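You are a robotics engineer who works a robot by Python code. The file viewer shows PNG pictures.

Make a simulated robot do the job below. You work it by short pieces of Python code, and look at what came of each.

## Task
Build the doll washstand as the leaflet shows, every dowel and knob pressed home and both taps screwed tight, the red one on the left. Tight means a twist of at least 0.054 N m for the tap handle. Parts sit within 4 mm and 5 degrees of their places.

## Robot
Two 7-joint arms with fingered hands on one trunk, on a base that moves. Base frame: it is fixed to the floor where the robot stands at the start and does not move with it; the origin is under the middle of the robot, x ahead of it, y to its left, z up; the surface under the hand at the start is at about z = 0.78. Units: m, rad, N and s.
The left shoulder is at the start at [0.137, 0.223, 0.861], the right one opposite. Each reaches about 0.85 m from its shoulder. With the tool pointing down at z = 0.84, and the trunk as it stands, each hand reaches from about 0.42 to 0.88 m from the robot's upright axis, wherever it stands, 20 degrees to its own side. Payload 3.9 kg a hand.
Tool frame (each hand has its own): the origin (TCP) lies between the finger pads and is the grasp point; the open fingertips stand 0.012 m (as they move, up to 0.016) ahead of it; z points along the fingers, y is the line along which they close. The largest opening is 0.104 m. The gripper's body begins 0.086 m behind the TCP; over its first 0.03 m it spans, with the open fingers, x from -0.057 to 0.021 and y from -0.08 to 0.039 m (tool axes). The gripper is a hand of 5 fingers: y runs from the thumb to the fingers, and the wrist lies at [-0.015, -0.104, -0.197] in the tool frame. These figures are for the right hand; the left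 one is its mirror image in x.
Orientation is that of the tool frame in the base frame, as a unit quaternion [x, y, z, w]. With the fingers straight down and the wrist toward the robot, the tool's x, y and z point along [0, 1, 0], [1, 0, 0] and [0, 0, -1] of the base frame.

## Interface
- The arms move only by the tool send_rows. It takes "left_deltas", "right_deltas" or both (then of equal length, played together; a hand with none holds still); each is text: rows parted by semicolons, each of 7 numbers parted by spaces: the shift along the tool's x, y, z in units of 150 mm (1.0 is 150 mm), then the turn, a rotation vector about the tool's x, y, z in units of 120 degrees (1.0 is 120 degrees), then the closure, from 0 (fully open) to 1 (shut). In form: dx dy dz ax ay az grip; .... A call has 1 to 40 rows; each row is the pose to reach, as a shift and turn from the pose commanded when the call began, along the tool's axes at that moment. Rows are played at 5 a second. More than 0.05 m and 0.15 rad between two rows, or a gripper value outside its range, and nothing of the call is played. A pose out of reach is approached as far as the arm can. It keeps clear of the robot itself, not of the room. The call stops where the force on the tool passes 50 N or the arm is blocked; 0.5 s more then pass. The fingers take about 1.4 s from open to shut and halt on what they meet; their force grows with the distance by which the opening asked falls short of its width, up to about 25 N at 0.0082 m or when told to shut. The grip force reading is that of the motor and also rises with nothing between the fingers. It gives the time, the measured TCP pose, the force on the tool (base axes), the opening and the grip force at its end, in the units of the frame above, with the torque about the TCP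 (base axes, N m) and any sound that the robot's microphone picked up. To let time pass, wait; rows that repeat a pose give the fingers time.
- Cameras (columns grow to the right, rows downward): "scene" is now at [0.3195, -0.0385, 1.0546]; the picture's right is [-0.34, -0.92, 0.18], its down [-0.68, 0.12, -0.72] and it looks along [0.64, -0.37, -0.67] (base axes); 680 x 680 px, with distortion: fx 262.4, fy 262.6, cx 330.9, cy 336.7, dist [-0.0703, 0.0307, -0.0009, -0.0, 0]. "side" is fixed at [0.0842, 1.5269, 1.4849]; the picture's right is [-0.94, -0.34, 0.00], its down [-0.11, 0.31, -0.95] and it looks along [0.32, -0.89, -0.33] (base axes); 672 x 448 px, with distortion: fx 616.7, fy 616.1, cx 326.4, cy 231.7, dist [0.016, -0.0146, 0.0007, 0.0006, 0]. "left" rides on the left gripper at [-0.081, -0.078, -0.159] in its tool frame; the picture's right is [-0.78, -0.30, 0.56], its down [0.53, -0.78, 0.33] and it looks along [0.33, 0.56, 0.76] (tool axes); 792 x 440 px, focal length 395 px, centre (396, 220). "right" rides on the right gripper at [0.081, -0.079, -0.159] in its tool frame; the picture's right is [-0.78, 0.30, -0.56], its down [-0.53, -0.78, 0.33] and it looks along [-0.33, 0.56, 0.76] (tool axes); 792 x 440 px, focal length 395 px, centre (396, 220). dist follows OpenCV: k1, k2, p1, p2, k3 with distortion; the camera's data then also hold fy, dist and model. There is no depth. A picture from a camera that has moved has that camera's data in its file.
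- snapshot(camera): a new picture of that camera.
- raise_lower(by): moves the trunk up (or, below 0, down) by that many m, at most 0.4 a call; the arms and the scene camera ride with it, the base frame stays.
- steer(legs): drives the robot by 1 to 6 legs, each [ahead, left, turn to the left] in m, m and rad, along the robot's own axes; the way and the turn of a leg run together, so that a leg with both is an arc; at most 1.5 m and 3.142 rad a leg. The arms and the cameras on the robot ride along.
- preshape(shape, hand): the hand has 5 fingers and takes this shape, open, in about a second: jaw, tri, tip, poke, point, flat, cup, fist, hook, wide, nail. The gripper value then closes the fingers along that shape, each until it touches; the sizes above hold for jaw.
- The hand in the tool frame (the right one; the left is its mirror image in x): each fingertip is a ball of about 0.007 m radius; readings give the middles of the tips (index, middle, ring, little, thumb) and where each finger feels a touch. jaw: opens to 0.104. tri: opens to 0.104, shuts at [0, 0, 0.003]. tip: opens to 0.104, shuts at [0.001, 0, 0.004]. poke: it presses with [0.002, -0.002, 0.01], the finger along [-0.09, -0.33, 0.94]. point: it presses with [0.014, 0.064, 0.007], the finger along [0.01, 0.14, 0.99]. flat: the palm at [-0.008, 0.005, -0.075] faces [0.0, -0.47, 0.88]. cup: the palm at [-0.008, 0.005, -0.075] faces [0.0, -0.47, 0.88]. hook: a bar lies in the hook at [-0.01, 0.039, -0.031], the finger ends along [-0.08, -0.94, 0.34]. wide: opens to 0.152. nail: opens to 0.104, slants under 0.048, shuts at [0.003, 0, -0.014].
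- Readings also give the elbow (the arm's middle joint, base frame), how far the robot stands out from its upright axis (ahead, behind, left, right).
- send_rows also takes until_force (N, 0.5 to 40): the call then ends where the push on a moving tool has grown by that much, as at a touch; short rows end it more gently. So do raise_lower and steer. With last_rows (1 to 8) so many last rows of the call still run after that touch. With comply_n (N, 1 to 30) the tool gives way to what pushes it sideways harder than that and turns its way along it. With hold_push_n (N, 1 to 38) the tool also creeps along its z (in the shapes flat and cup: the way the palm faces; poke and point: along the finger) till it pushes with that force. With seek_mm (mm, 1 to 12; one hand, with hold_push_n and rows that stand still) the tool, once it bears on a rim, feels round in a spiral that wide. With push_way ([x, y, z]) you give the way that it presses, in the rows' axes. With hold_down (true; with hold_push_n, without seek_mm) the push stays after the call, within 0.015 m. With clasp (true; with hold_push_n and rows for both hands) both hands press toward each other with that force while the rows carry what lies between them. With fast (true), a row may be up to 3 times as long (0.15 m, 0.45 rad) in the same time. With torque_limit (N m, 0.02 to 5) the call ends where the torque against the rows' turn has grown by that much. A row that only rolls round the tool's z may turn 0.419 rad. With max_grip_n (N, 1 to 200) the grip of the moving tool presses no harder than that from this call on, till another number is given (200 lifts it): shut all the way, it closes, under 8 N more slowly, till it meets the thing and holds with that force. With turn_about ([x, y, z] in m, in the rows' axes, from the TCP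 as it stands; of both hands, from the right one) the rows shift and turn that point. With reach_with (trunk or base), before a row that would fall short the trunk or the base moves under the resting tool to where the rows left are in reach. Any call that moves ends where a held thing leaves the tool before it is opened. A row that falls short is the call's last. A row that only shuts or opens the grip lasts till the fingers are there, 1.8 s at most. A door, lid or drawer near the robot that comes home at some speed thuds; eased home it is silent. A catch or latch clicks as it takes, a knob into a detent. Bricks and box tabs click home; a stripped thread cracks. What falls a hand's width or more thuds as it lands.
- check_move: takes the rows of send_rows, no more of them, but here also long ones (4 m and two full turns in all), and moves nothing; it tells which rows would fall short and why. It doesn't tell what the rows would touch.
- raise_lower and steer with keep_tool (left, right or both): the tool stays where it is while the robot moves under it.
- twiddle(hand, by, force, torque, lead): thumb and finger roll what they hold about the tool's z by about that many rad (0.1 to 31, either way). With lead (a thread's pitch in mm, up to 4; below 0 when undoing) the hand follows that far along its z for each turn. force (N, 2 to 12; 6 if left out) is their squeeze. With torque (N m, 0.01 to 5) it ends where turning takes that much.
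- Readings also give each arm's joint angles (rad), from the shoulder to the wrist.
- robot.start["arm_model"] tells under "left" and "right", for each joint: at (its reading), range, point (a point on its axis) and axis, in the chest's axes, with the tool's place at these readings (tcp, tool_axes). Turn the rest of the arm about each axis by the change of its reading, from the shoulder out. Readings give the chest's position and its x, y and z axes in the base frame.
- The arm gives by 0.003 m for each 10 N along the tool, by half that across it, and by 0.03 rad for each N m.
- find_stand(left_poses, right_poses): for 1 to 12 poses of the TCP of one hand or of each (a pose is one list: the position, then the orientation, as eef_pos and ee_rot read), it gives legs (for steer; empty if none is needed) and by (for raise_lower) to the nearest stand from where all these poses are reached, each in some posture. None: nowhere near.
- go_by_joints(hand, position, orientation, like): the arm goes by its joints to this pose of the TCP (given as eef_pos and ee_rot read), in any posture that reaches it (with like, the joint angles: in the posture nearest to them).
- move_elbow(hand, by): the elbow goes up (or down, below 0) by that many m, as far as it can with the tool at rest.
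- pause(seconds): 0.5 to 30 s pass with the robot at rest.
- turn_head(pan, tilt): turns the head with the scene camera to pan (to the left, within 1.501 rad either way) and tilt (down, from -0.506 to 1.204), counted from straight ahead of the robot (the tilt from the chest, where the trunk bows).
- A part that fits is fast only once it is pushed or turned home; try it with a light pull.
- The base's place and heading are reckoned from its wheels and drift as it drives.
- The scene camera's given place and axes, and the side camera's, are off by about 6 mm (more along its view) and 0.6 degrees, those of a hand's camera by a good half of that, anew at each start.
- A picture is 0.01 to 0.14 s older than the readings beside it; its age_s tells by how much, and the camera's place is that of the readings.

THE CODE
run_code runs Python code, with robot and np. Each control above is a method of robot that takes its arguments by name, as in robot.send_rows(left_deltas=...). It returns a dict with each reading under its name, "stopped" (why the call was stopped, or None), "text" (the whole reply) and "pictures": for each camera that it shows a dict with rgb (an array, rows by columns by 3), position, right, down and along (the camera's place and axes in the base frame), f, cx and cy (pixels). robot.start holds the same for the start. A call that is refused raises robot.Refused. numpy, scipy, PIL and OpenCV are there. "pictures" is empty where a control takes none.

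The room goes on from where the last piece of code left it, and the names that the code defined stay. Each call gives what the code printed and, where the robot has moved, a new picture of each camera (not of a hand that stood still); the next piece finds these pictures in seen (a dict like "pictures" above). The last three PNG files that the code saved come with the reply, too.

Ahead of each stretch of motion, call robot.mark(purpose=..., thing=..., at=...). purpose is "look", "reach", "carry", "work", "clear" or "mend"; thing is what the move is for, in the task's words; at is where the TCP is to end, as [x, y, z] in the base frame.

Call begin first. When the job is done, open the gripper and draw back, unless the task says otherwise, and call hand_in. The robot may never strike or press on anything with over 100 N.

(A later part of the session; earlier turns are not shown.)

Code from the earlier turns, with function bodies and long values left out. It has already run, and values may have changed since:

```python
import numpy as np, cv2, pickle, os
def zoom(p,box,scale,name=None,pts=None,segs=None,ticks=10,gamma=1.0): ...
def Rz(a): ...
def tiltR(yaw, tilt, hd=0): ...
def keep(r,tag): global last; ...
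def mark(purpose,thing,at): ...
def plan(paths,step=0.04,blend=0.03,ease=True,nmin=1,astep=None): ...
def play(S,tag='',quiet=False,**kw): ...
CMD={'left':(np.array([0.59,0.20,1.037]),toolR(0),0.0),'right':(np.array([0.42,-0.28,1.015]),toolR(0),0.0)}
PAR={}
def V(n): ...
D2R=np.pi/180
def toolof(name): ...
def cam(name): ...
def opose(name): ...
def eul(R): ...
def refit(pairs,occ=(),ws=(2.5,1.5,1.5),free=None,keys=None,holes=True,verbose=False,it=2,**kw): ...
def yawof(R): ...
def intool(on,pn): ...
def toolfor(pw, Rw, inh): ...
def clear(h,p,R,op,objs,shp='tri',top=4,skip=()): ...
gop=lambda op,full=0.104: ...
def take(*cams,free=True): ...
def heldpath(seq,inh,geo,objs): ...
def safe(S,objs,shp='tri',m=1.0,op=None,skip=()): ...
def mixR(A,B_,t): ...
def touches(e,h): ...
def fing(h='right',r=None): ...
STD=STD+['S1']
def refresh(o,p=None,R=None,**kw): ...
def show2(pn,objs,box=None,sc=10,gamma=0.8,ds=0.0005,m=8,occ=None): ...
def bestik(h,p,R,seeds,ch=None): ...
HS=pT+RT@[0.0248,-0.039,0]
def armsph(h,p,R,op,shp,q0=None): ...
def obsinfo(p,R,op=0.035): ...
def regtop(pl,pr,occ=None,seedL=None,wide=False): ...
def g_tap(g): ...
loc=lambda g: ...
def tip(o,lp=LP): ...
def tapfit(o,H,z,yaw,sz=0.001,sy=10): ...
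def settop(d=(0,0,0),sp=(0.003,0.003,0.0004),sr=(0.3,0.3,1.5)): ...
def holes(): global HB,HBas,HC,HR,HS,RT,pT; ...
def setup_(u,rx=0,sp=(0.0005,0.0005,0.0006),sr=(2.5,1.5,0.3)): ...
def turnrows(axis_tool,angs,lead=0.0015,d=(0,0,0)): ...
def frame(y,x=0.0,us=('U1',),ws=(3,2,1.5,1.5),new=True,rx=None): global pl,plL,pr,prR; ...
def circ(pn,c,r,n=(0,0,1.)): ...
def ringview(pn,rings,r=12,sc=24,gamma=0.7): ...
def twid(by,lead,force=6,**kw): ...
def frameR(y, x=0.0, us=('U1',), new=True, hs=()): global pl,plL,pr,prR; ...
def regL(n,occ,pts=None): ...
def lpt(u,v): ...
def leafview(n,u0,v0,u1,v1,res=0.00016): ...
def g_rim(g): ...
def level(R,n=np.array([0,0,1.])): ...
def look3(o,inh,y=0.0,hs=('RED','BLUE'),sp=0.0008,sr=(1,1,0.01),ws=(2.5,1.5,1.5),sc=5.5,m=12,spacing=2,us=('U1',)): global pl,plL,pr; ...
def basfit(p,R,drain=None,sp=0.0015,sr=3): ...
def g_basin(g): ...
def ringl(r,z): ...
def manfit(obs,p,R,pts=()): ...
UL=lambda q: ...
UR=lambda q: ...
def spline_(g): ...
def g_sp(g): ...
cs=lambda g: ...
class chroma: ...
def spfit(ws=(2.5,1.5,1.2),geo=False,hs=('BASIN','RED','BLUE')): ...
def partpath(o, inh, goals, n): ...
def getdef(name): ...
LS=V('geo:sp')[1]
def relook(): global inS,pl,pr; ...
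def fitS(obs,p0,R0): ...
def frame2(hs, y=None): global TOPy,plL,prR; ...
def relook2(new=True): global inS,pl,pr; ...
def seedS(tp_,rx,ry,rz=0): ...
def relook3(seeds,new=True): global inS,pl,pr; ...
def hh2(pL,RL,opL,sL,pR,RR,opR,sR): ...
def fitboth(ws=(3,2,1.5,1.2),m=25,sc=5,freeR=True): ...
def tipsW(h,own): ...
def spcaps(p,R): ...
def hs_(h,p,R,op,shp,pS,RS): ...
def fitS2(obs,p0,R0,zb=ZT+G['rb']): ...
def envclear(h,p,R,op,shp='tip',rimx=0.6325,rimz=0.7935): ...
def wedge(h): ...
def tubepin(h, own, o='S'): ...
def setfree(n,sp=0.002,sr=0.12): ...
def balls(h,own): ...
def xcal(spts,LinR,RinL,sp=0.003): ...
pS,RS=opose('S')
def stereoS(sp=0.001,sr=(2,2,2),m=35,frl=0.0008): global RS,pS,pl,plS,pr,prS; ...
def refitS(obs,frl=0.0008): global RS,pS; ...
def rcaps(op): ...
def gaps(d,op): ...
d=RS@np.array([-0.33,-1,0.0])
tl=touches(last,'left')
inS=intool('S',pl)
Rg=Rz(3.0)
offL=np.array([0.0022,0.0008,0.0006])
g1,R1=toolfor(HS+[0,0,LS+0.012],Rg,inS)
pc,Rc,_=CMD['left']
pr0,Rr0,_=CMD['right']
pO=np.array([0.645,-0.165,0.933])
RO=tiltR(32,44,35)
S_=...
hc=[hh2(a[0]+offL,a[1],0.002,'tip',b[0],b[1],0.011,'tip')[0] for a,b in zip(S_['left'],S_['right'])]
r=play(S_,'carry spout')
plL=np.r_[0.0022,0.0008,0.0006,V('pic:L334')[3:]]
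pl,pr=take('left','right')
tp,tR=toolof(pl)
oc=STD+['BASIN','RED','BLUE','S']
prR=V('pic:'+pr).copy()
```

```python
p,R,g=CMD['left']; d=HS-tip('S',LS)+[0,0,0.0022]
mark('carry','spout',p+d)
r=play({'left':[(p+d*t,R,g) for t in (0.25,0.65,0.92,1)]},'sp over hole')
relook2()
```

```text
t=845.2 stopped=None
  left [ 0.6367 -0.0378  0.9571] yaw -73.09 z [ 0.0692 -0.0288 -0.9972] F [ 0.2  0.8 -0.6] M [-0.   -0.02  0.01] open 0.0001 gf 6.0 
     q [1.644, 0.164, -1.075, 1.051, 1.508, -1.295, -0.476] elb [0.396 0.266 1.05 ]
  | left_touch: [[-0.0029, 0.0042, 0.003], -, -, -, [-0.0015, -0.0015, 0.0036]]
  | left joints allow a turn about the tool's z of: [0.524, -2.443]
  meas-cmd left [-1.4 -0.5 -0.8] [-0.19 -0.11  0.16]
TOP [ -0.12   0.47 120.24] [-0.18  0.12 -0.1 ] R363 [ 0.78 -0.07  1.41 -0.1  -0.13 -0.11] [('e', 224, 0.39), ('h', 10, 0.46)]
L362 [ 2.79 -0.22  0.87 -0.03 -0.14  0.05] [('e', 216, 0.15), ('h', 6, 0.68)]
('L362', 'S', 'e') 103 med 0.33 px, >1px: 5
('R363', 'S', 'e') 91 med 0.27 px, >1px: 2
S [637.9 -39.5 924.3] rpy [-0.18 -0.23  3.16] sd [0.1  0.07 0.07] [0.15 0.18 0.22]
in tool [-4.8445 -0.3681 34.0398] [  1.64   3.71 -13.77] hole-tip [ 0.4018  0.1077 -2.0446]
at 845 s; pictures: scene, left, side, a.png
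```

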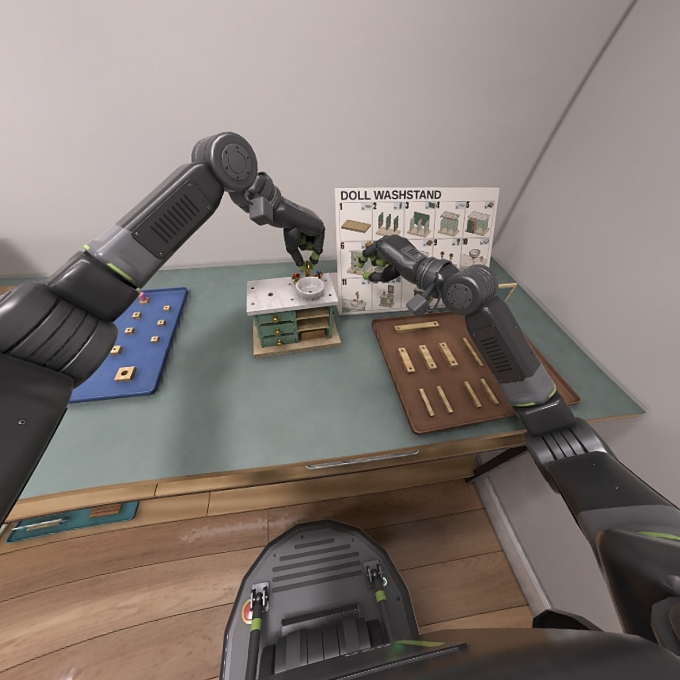

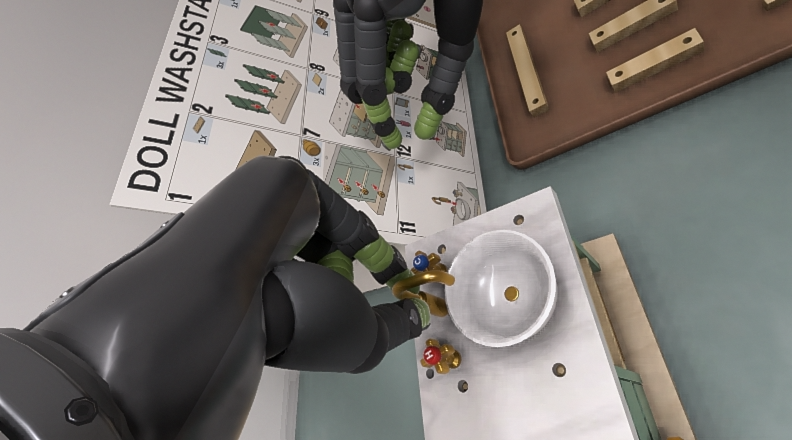

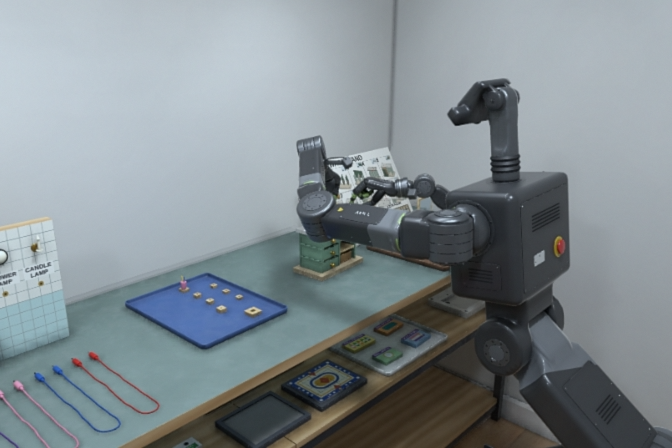

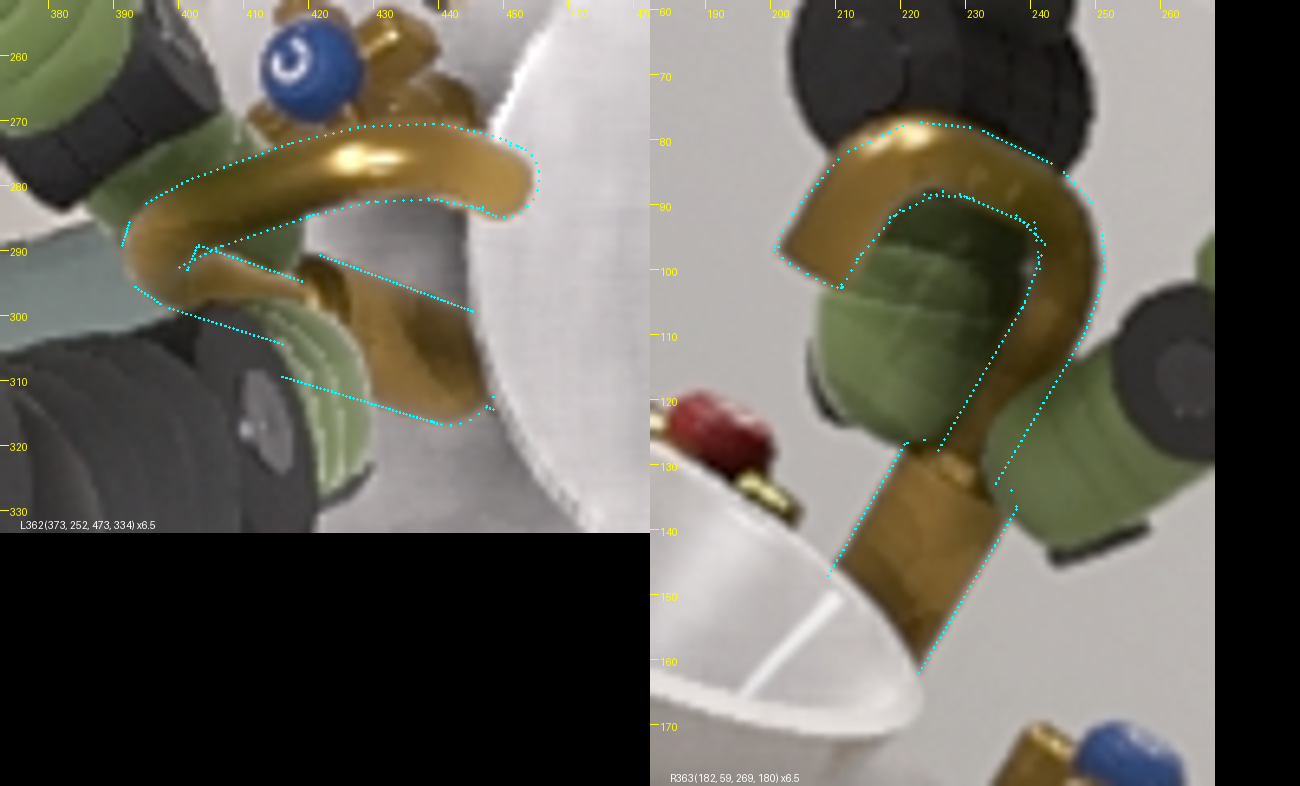

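```python
p,R,g=CMD['left']; d=np.array([0.0005,0.0,0])
mark('work','spout',p+d+[0,0,-0.0104])
r=play({'left':[(p+d+[0,0,-z],R,g) for z in (0.0005,0.0018,0.0031,0.0044,0.0057,0.007)]},'sp in',until_force=2.5); fing('left'); wedge('left')
relook2()
```

```text
t=847.1 stopped=stopped in row 6 (left hand): the force on the tool changed by as much as was asked; the commanded pose now lies on the row's line, as far along as the tool got
  left [ 0.6383 -0.0385  0.9534] yaw -73.09 z [ 0.0692 -0.0288 -0.9972] F [ 0.  -0.1  1.4] M [ 0.01  0.   -0.03] open 0.0001 gf 5.9 
     q [1.635, 0.164, -1.075, 1.049, 1.504, -1.29, -0.482] elb [0.394 0.26  1.045]
  | left_touch: [[-0.0026, 0.0036, 0.0039], -, -, -, [-0.002, -0.0015, 0.0036]]
  | left joints allow a turn about the tool's z of: [0.524, -2.443]
  | stopped in row 6 (left hand): the force on the tool changed by as much as was asked; the commanded pose now lies on the row's line, as far along as the tool got
  meas-cmd left [0. 0. 0.] [0. 0. 0.]
   i [638.8 -47.3 949.9] tool [-2.3  8.4  3.8] touch-mid W [-1.7  4.5 -0.3]
   m [ 642.2  -32.6 1012.2] tool [  8.8  -1.7 -58.5] touch-mid W None
   t [635.7 -31.5 949.7] tool [-0.7 -7.6  3.3] touch-mid W [ 0.6 -6.2 -0.1]
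mid dist 16.1 chord 5.1 offset of touches from the line (tool) [-0.7 -0.1  0.2] angles [10, 6]
TOP [ -0.14   0.46 120.24] [-0.17  0.12 -0.09] R365 [ 0.76 -0.05  1.35 -0.11 -0.13 -0.11] [('e', 229, 0.38), ('h', 8, 0.44)]
L364 [ 2.24  0.63  0.58 -0.01 -0.14 -0.  ] [('e', 219, 0.15), ('h', 6, 0.51)]
('L364', 'S', 'e') 99 med 0.28 px, >1px: 1
('R365', 'S', 'e') 89 med 0.29 px, >1px: 5
S [638.7 -39.6 919.9] rpy [-0.17 -0.21  2.83] sd [0.12 0.08 0.08] [0.16 0.21 0.22]
in tool [-4.6832 -0.3216 33.7993] [  1.66   3.78 -14.1 ] hole-tip [-0.4176  0.182   2.299 ]
at 847 s; pictures: scene, left, side, a.png
```

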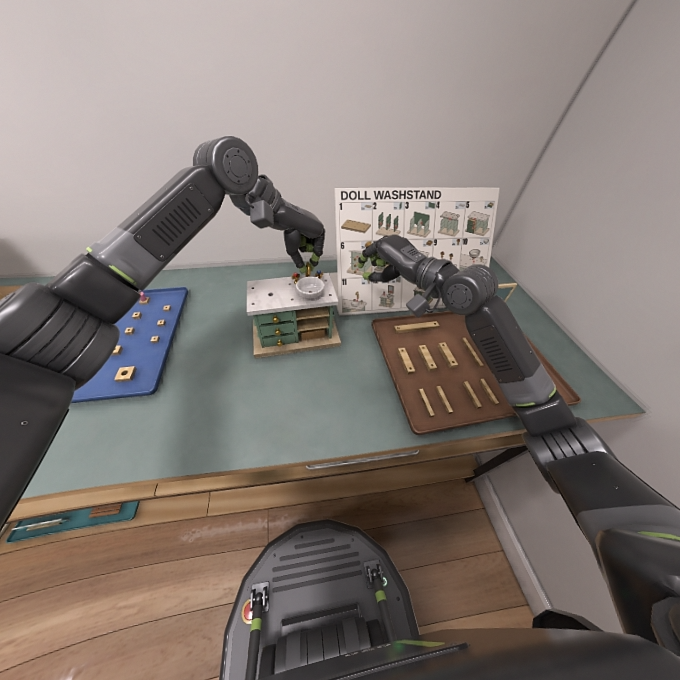

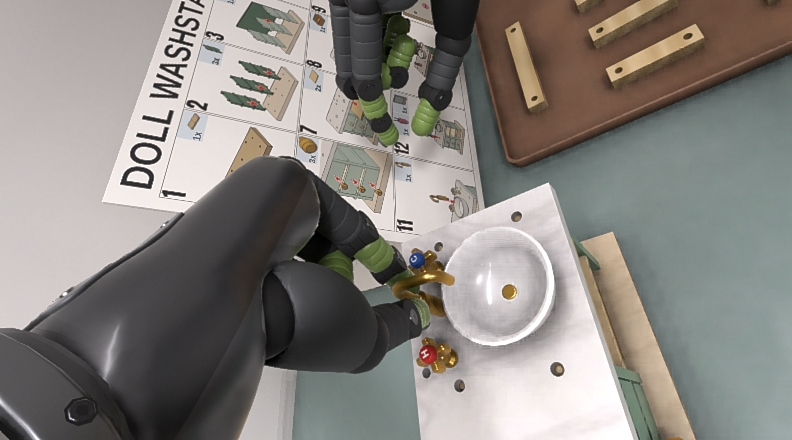

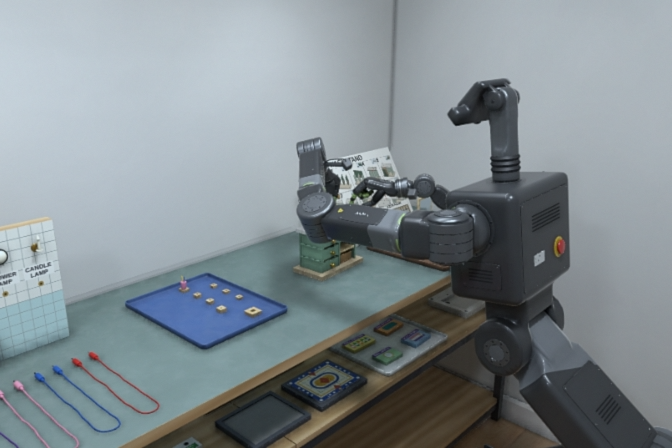

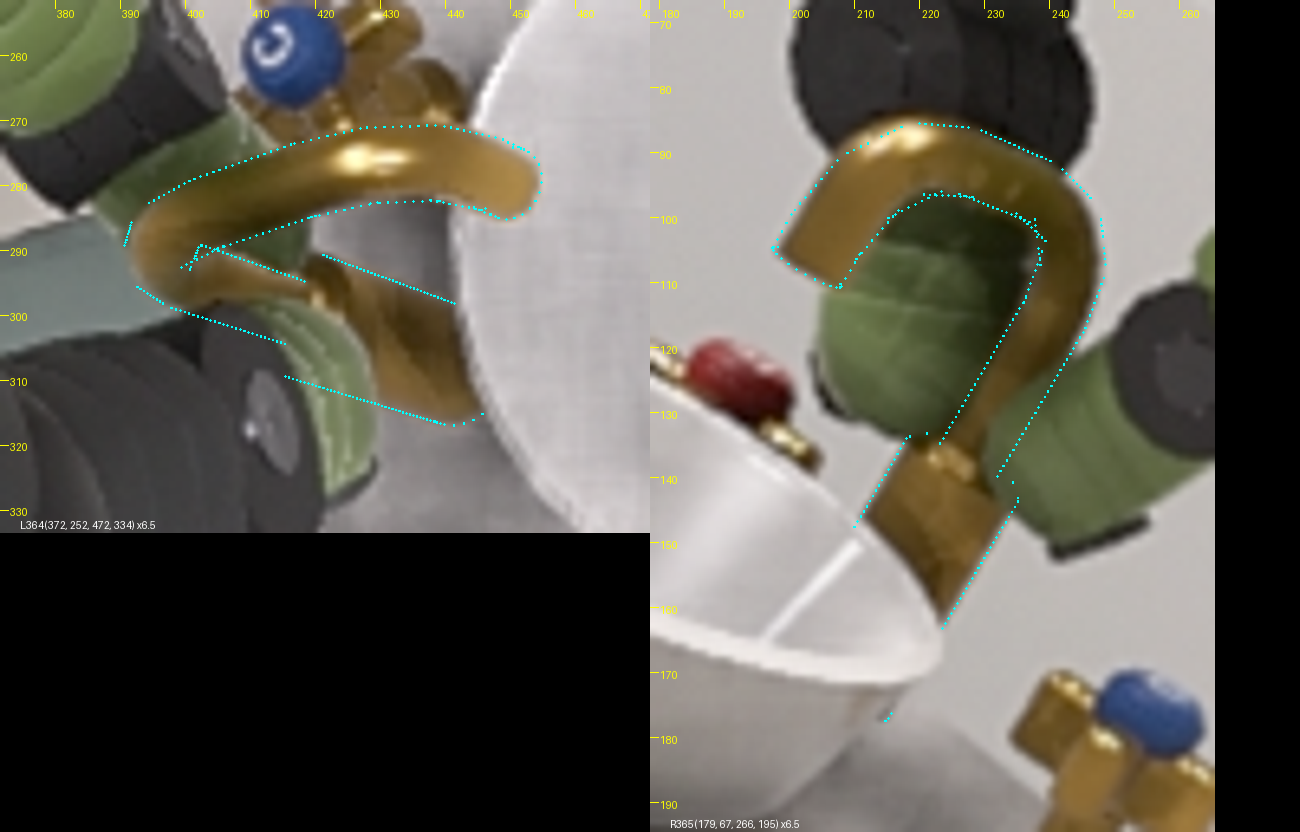

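```python
p,R,g=CMD['left']; d=np.array([-0.0002,0.0001,0])
mark('work','spout',p+d+[0,0,-0.0061])
r=play({'left':[(p+d+[0,0,-z],R,g) for z in (0.0005,0.0018,0.0031,0.0044,0.0057,0.007,0.008)]},'sp press',until_force=10,max_grip_n=8); fing('left'); wedge('left')
relook2(); print('gap',(opose('S')[0]-HS)*1000)
```

```text
t=848.7 stopped=None
  left [ 0.6371 -0.0397  0.9498] yaw -73.22 z [ 0.0712 -0.0346 -0.9969] F [ 0.8 -0.2  7.1] M [-0.01  0.02 -0.03] open 0.0001 gf 8.3 
     q [1.625, 0.166, -1.075, 1.058, 1.499, -1.281, -0.48] elb [0.392 0.266 1.042]
  | left_touch: [[-0.002, 0.0026, 0.0047], -, -, -, [-0.0024, -0.002, 0.0045]]
  | left joints allow a turn about the tool's z of: [0.524, -2.443]
  meas-cmd left [-1.  -1.3  4.4] [-0.32 -0.12 -0.13]
   i [638.9 -47.5 945.2] tool [-0.8  7.7  5. ] touch-mid W [-2.6  4.5 -0. ]
   m [ 640.8  -33.5 1008.5] tool [  8.8  -1.7 -58.5] touch-mid W None
   t [635.  -33.6 946.3] tool [-0.4 -6.6  3.1] touch-mid W [-0.5 -5.  -1.3]
mid dist 14.4 chord 4.6 offset of touches from the line (tool) [-1.6 -0.1  0.6] angles [15, 23]
TOP [ -0.1    0.34 120.24] [-0.17  0.13 -0.08] R367 [ 0.75 -0.04  1.42 -0.11 -0.14 -0.11] [('e', 224, 0.38), ('h', 8, 0.5)]
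L366 [ 2.97  0.89  0.68  0.02 -0.08  0.11] [('e', 218, 0.27), ('h', 6, 0.35)]
('L366', 'S', 'e') 87 med 0.37 px, >1px: 3
('R367', 'S', 'e') 86 med 0.35 px, >1px: 3
S [638.7 -39.8 917.4] rpy [ 0.28 -1.6   3.4 ] sd [0.14 0.1  0.09] [0.18 0.23 0.23]
in tool [-3.5962 -0.7072 32.7633] [  2.39   2.42 -13.57] hole-tip [-0.592   0.1319  4.8243]
gap [ 0.3602 -0.1869  3.5548]
at 849 s; pictures: scene, left, side, a.png
```

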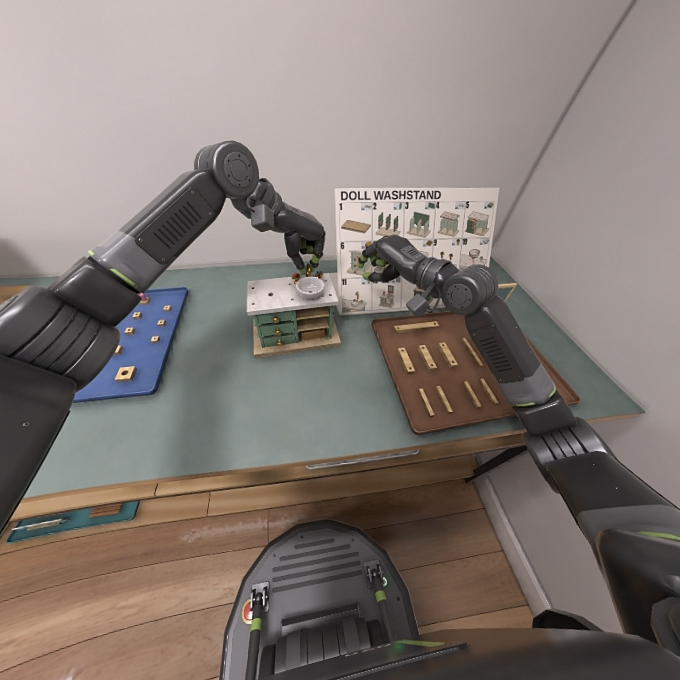

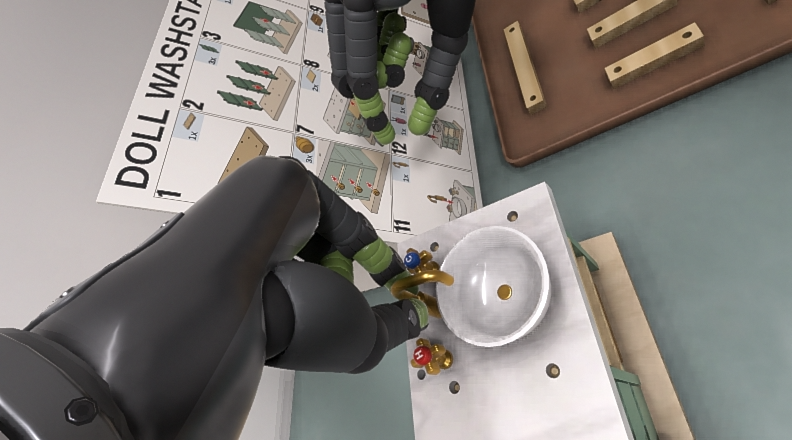

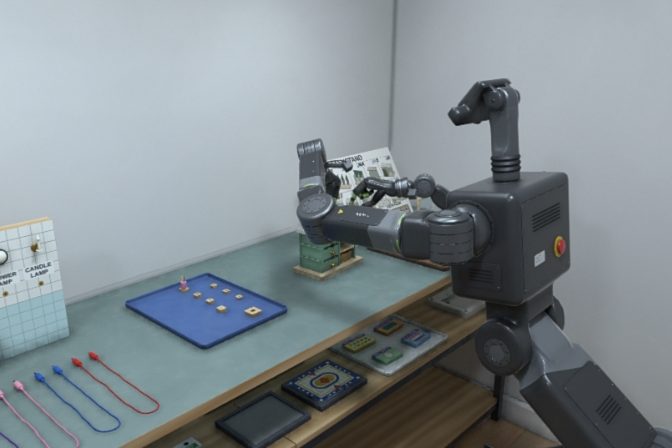

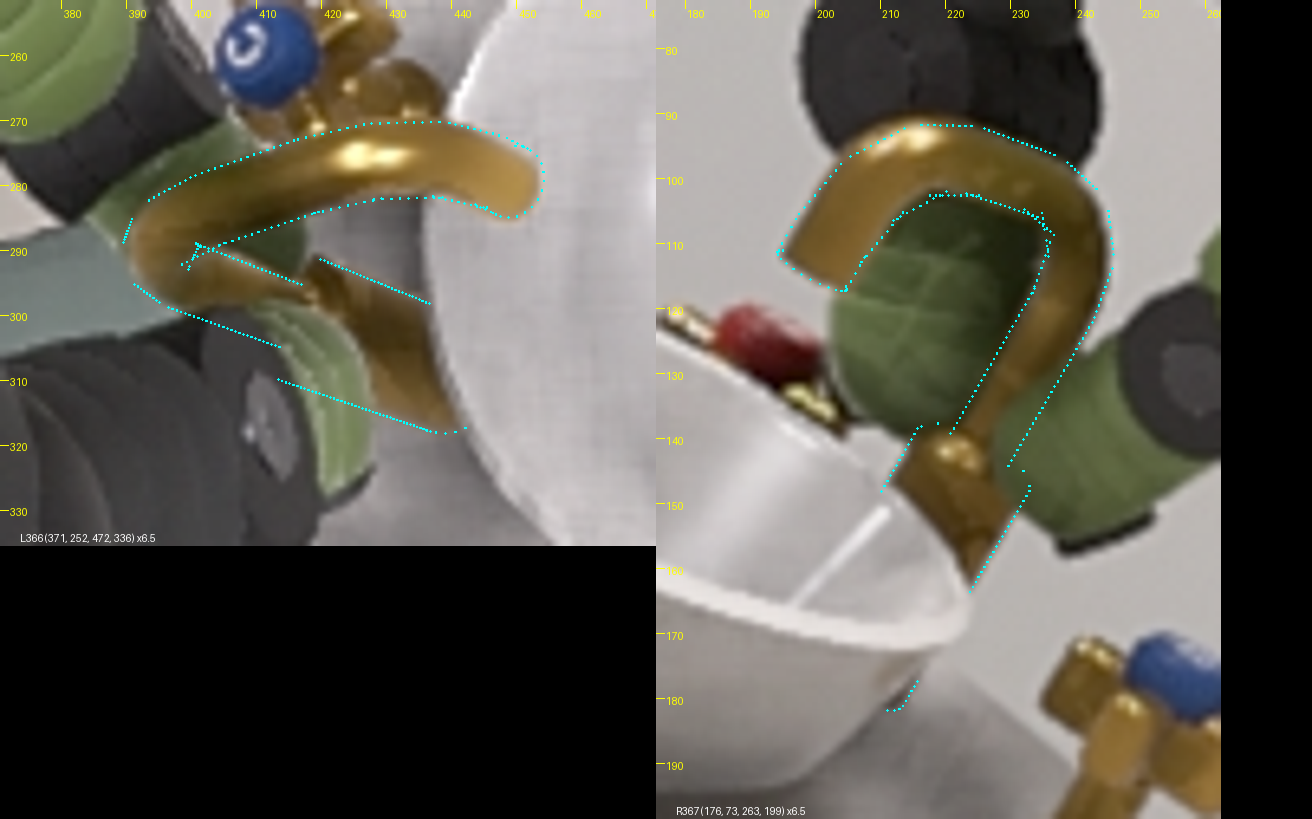

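```python
p,R,g=CMD['left']; d=np.array([0.0003,0.0002,0])
r=play({'left':[(p+d+[0,0,-z],R,g) for z in (0.0012,0.0024,0.0036,0.0048,0.006,0.007)]},'sp press2',until_force=6); fing('left'); wedge('left')
relook2(); print('gap',(opose('S')[0]-HS)*1000)
```

```text
t=850.0 stopped=None
  left [ 0.639  -0.0387  0.945 ] yaw -73.10 z [ 0.0725 -0.032  -0.9969] F [ 0.6 -0.4 11.4] M [-0.05  0.01 -0.01] open 0.0001 gf 7.8 
     q [1.616, 0.166, -1.075, 1.054, 1.496, -1.274, -0.487] elb [0.396 0.267 1.039]
  | left_touch: [[-0.0019, 0.0041, 0.005], -, -, -, [-0.0016, -0.0019, 0.0044]]
  | left joints allow a turn about the tool's z of: [0.524, -2.443]
  | heard: snap
  meas-cmd left [ 0.5 -0.6  6.6] [-0.18 -0.19 -0.01]
   i [640.8 -46.5 940.4] tool [-0.8  7.7  5. ] touch-mid W [-2.1  3.1 -0.3]
   m [ 642.6  -32.7 1003.8] tool [  8.8  -1.7 -58.5] touch-mid W None
   t [636.9 -32.6 941.5] tool [-0.4 -6.6  3.1] touch-mid W [ 0.3 -4.9 -1.1]
mid dist 14.4 chord 6.0 offset of touches from the line (tool) [-1.1 -0.1  0.6] angles [20, 15]
TOP [ -0.22  -0.01 120.27] [-0.16  0.12 -0.07] R369 [ 0.72  0.42  0.97 -0.13 -0.13 -0.12] [('e', 224, 0.37), ('h', 8, 0.33)]
L368 [ 2.38 -0.35  1.4  -0.02 -0.09  0.06] [('e', 219, 0.29), ('h', 6, 0.48)]
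('L368', 'S', 'e') 71 med 0.24 px, >1px: 5
('R369', 'S', 'e') 71 med 0.51 px, >1px: 3
S [639.8 -39.5 913.8] rpy [ 0.46 -2.07  3.45] sd [0.17 0.14 0.11] [0.22 0.28 0.23]
in tool [-3.4035 -0.8879 32.0477] [  2.64   2.09 -13.59] hole-tip [-1.8482 -0.4856  8.4236]
gap [ 1.5498  0.4002 -0.0468]
at 850 s; pictures: scene, left, side, a.png
```

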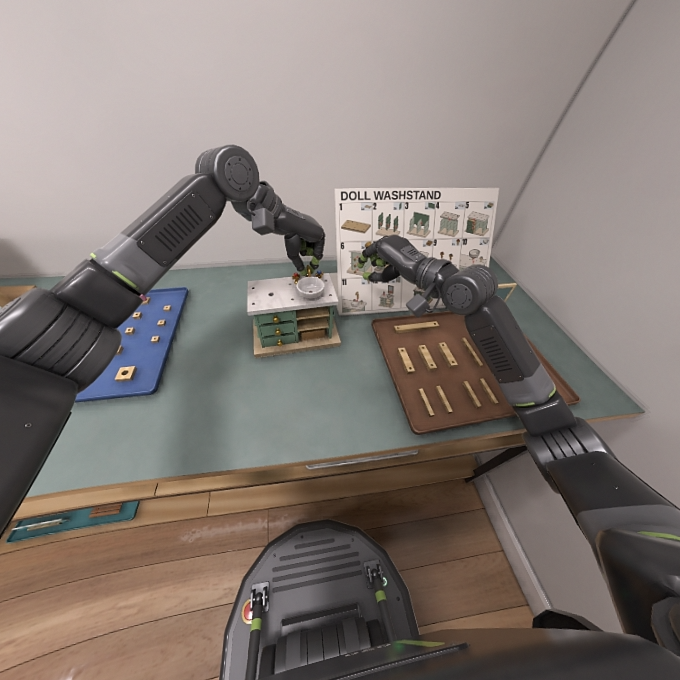

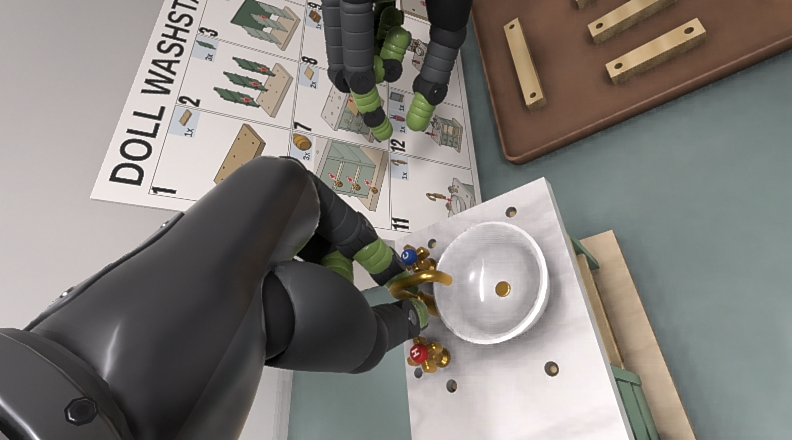

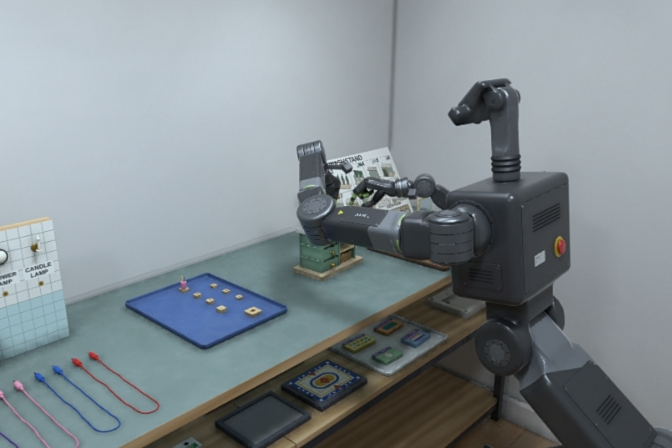

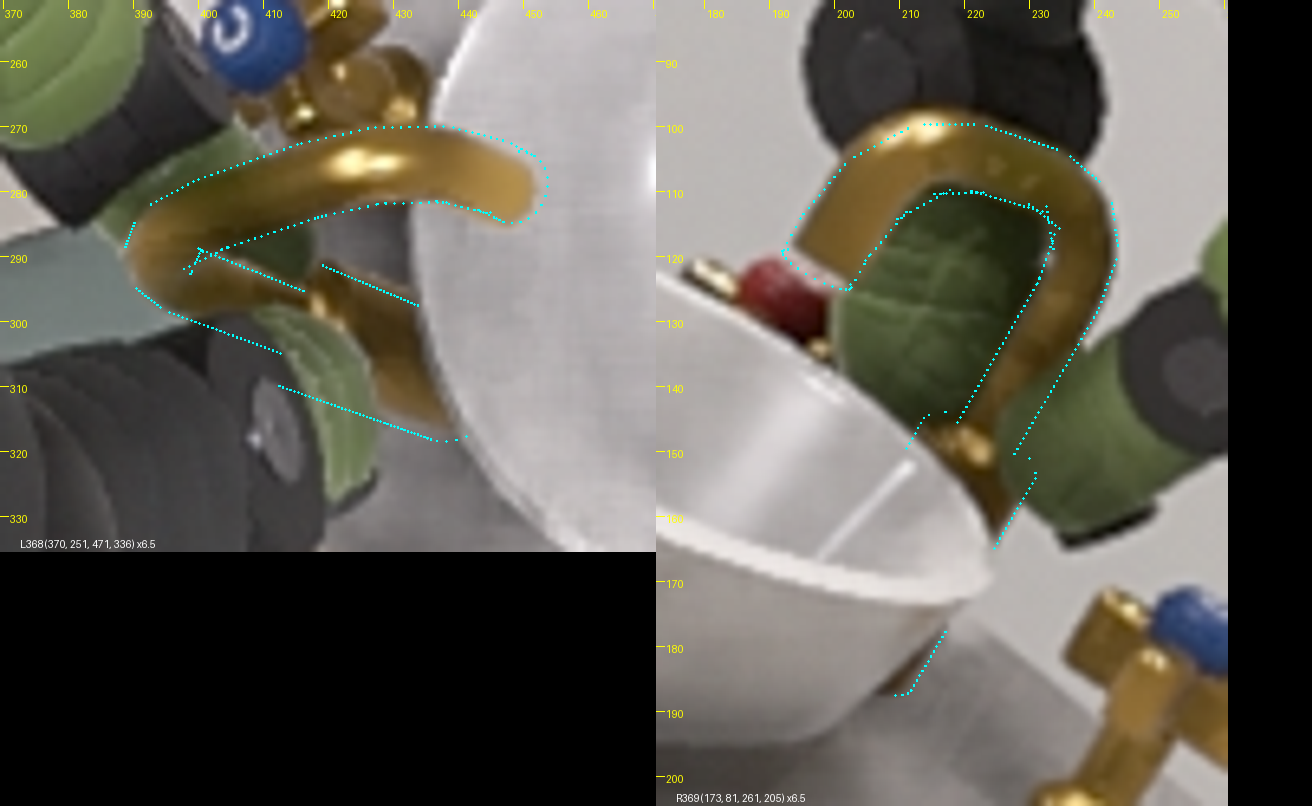

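```python
refresh('S',HS+[0.0003,0,0.0006],Rz(3.2),sp=0.0008,sr=(1,1,1.5)); inS=spfit(ws=(2,1.5,1.2)); print('gap',(opose('S')[0]-HS)*1000)
zoom(cam(pr),(190,165,235,205),18,'b.png',gamma=0.7,ticks=5)
```

```text
('L368', 'S', 'e') 78 med 0.39 px, >1px: 7
('R369', 'S', 'e') 80 med 0.33 px, >1px: 4
S [638.5 -40.  913.6] rpy [-0.14  0.15  3.11] sd [0.16 0.12 0.09] [0.19 0.25 0.22]
in tool [-4.8291 -0.8083 32.1964] [  2.02   4.32 -13.84] hole-tip [-0.2037  0.121   8.661 ]
gap [ 0.2244 -0.0998 -0.2786]
at 850 s; pictures: a.png, b.png
```

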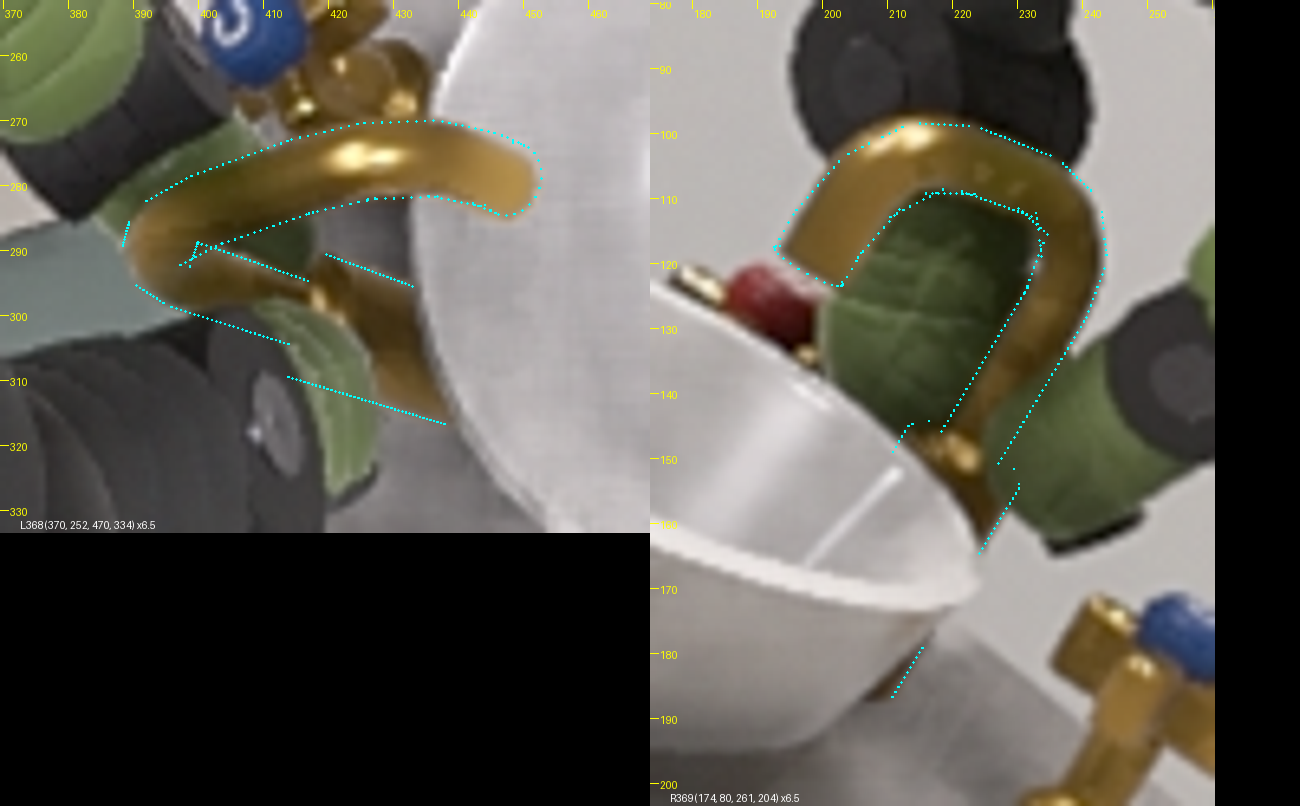

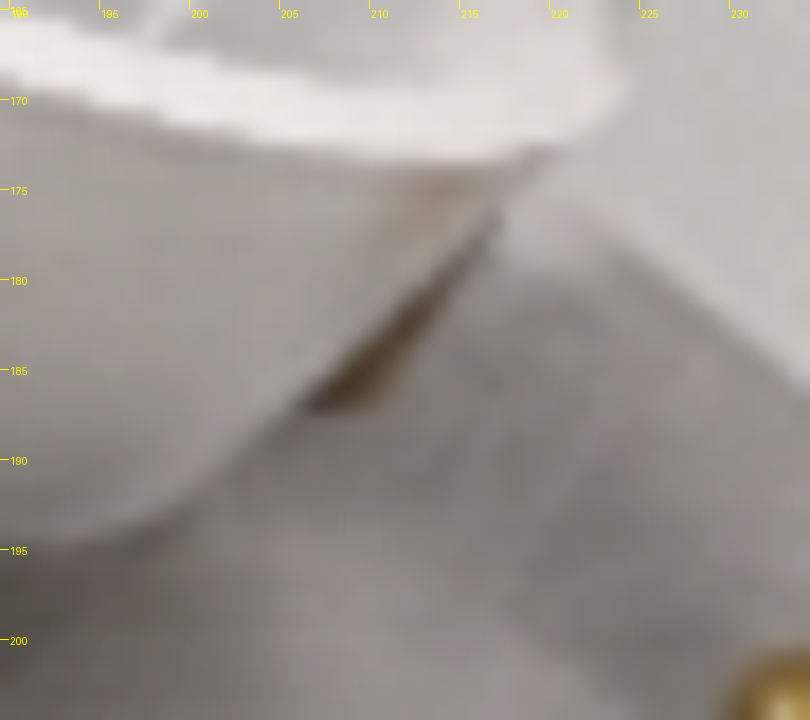

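```python
p,R,g=CMD['left']
mark('work','spout',p+[0,0,0.0084])
r=play({'left':[(p+[0,0.0002,z],R,g) for z in (0.003,0.006,0.0078,0.0084,0.0084)]},'sp pull'); fing('left')
print([l for l in r['text'].split('\n') if 'mean' in l])
pl,pr=take('left','right'); frame2(['BASIN','RED','BLUE','S']); refresh('S',HS+[0.0003,0,0.0],Rz(3.2),sp=0.0008,sr=(1,1,1.5)); inS=spfit(ws=(2,1.5,1.2)); print('gap',(opose('S')[0]-HS)*1000)
```

```text
t=851.5 stopped=None
  left [ 0.6375 -0.0386  0.9462] yaw -73.08 z [ 0.0686 -0.0269 -0.9973] F [ 0.1 -0.5  1. ] M [-0.04 -0.01 -0.01] open 0.0005 gf 3.4 
     q [1.621, 0.166, -1.073, 1.056, 1.496, -1.285, -0.482] elb [0.395 0.267 1.04 ]
  | left_touch: [[-0.0022, 0.0025, 0.0037], -, -, -, [-0.0017, -0.0016, 0.0044]]
  | left joints allow a turn about the tool's z of: [0.524, -2.443]
  meas-cmd left [-0.9 -0.6 -0.6] [0.11 0.04 0.  ]
   i [639.3 -46.3 941.5] tool [-0.8  7.7  5. ] touch-mid W [-2.9  4.6  1. ]
   m [ 641.1  -31.5 1002.4] tool [  8.8  -3.1 -56. ] touch-mid W None
   t [634.6 -31.  943.1] tool [-0.7 -8.2  2.7] touch-mid W [ 1.1 -6.6 -1.5]
[]
TOP [ -0.27   0.61 120.27] [-0.17  0.11 -0.07] R371 [ 0.84  0.34  0.99 -0.12 -0.12 -0.13] [('e', 219, 0.41), ('h', 8, 0.39)]
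L370 [ 2.58  0.52  0.67  0.02 -0.11  0.02] [('e', 218, 0.2), ('h', 6, 0.54)]
('L370', 'S', 'e') 86 med 0.44 px, >1px: 5
('R371', 'S', 'e') 78 med 0.39 px, >1px: 3
S [638.6 -39.3 913.6] rpy [-0.44 -0.54  3.19] sd [0.15 0.12 0.09] [0.19 0.24 0.22]
in tool [-4.4722 -0.6307 33.3781] [  1.42   3.4  -13.78] hole-tip [-0.5044  0.0096  8.6313]
gap [ 0.4219  0.0505 -0.2494]
at 851 s; pictures: scene, side, a.png
```

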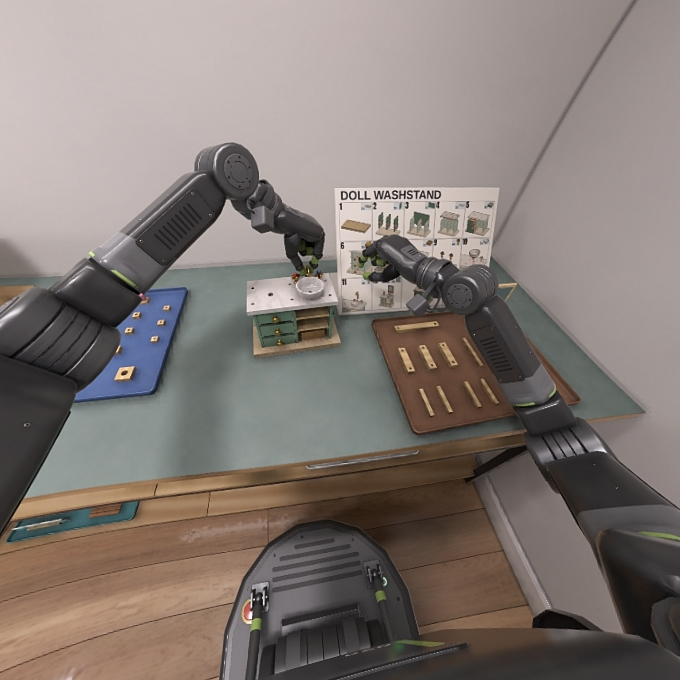

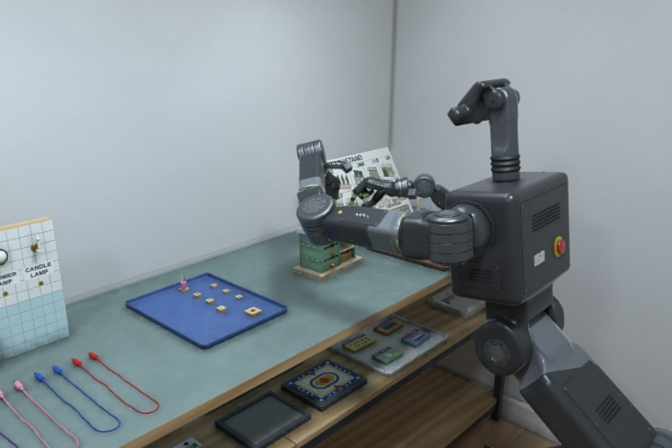

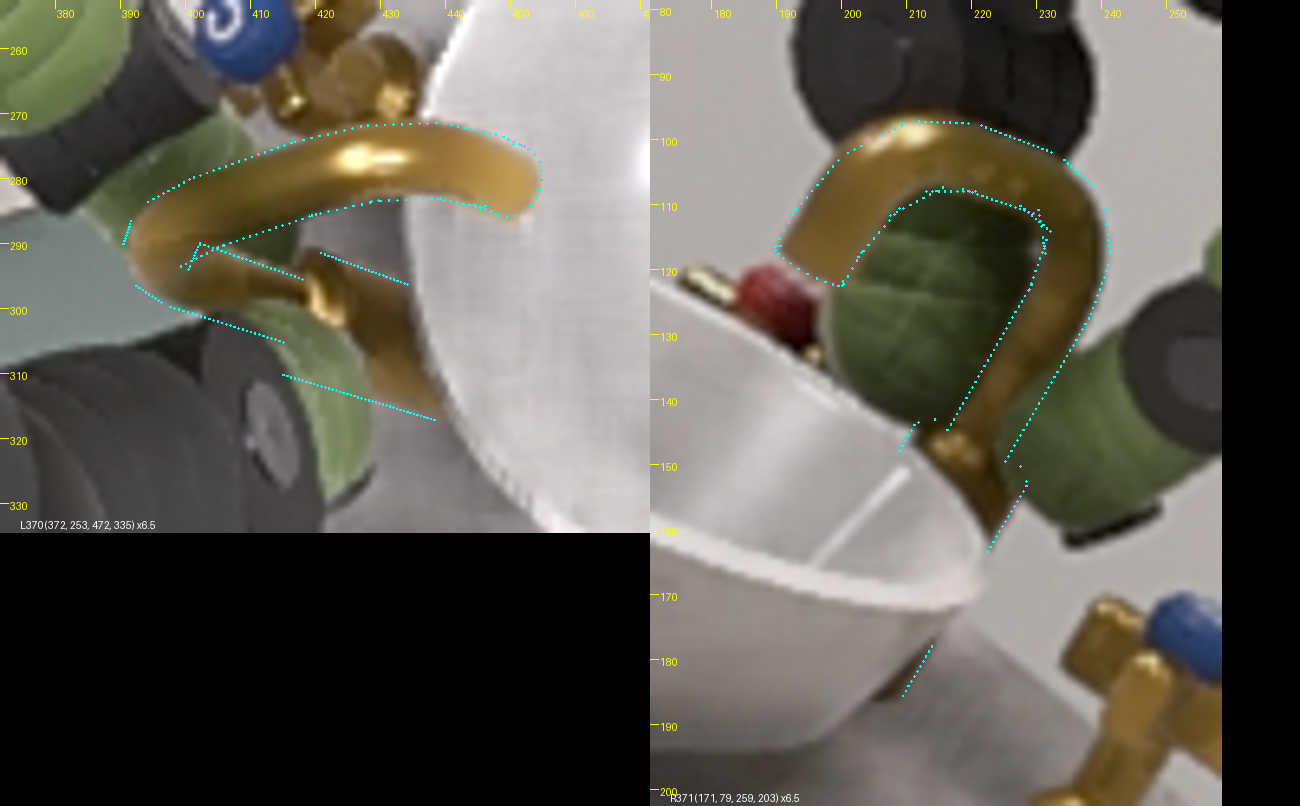

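```python
p,R,g=CMD['left']
r=play({'left':[(p+[0,0,z],R,g) for z in (0.002,0.0035,0.0035)]},'sp pull2'); fing('left')
pl,pr=take('left','right'); frame2(['BASIN','RED','BLUE','S']); refresh('S',HS+[0.0003,0,0.0],Rz(3.2),sp=0.0008,sr=(1,1,1.5)); inS=spfit(ws=(2,1.5,1.2)); print('gap',(opose('S')[0]-HS)*1000)
```

```text
t=852.6 stopped=None
  left [ 0.639  -0.0392  0.9506] yaw -73.08 z [ 0.0686 -0.0269 -0.9973] F [ 3.1 -0.4  0.8] M [ 0.01  0.01 -0.02] open 0.0001 gf 5.2 
     q [1.628, 0.164, -1.07, 1.051, 1.496, -1.288, -0.482] elb [0.395 0.263 1.043]
  | left_touch: [[-0.0031, 0.0011, 0.0043], -, -, -, [-0.0042, -0.0001, 0.003]]
  | left joints allow a turn about the tool's z of: [0.524, -2.443]
  meas-cmd left [ 0.6 -1.3  0.3] [0.11 0.04 0.  ]
   i [639.  -45.  946.3] tool [-2.   5.3  4.4] touch-mid W [-2.3  3.7 -0.2]
   m [ 643.2  -31.9 1007.3] tool [  9.4  -3.2 -56.5] touch-mid W None
   t [637.9 -35.6 948.7] tool [-0.1 -3.9  1.7] touch-mid W [-2.7 -4.9 -1.4]
TOP [ -0.37   0.62 120.26] [-0.18  0.1  -0.16] R373 [ 1.15  0.23  1.34 -0.1  -0.12 -0.14] [('e', 227, 0.4), ('h', 6, 0.41)]
L372 [ 2.61  0.32  0.44 -0.05 -0.14  0.05] [('e', 222, 0.12), ('h', 6, 0.57)]
('L372', 'S', 'e') 31 med 0.46 px, >1px: 3
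('R373', 'S', 'e') 34 med 0.25 px, >1px: 1
S [637.6 -39.6 913.1] rpy [1.23 0.38 1.13] sd [0.17 0.12 0.13] [0.35 0.33 0.53]
in tool [-6.8493 -0.9579 37.6079] [  2.94   4.4  -15.82] hole-tip [0.5057 0.0676 9.1223]
gap [-0.4467 -0.247  -0.7419]
at 853 s; pictures: scene, left, side, a.png
```

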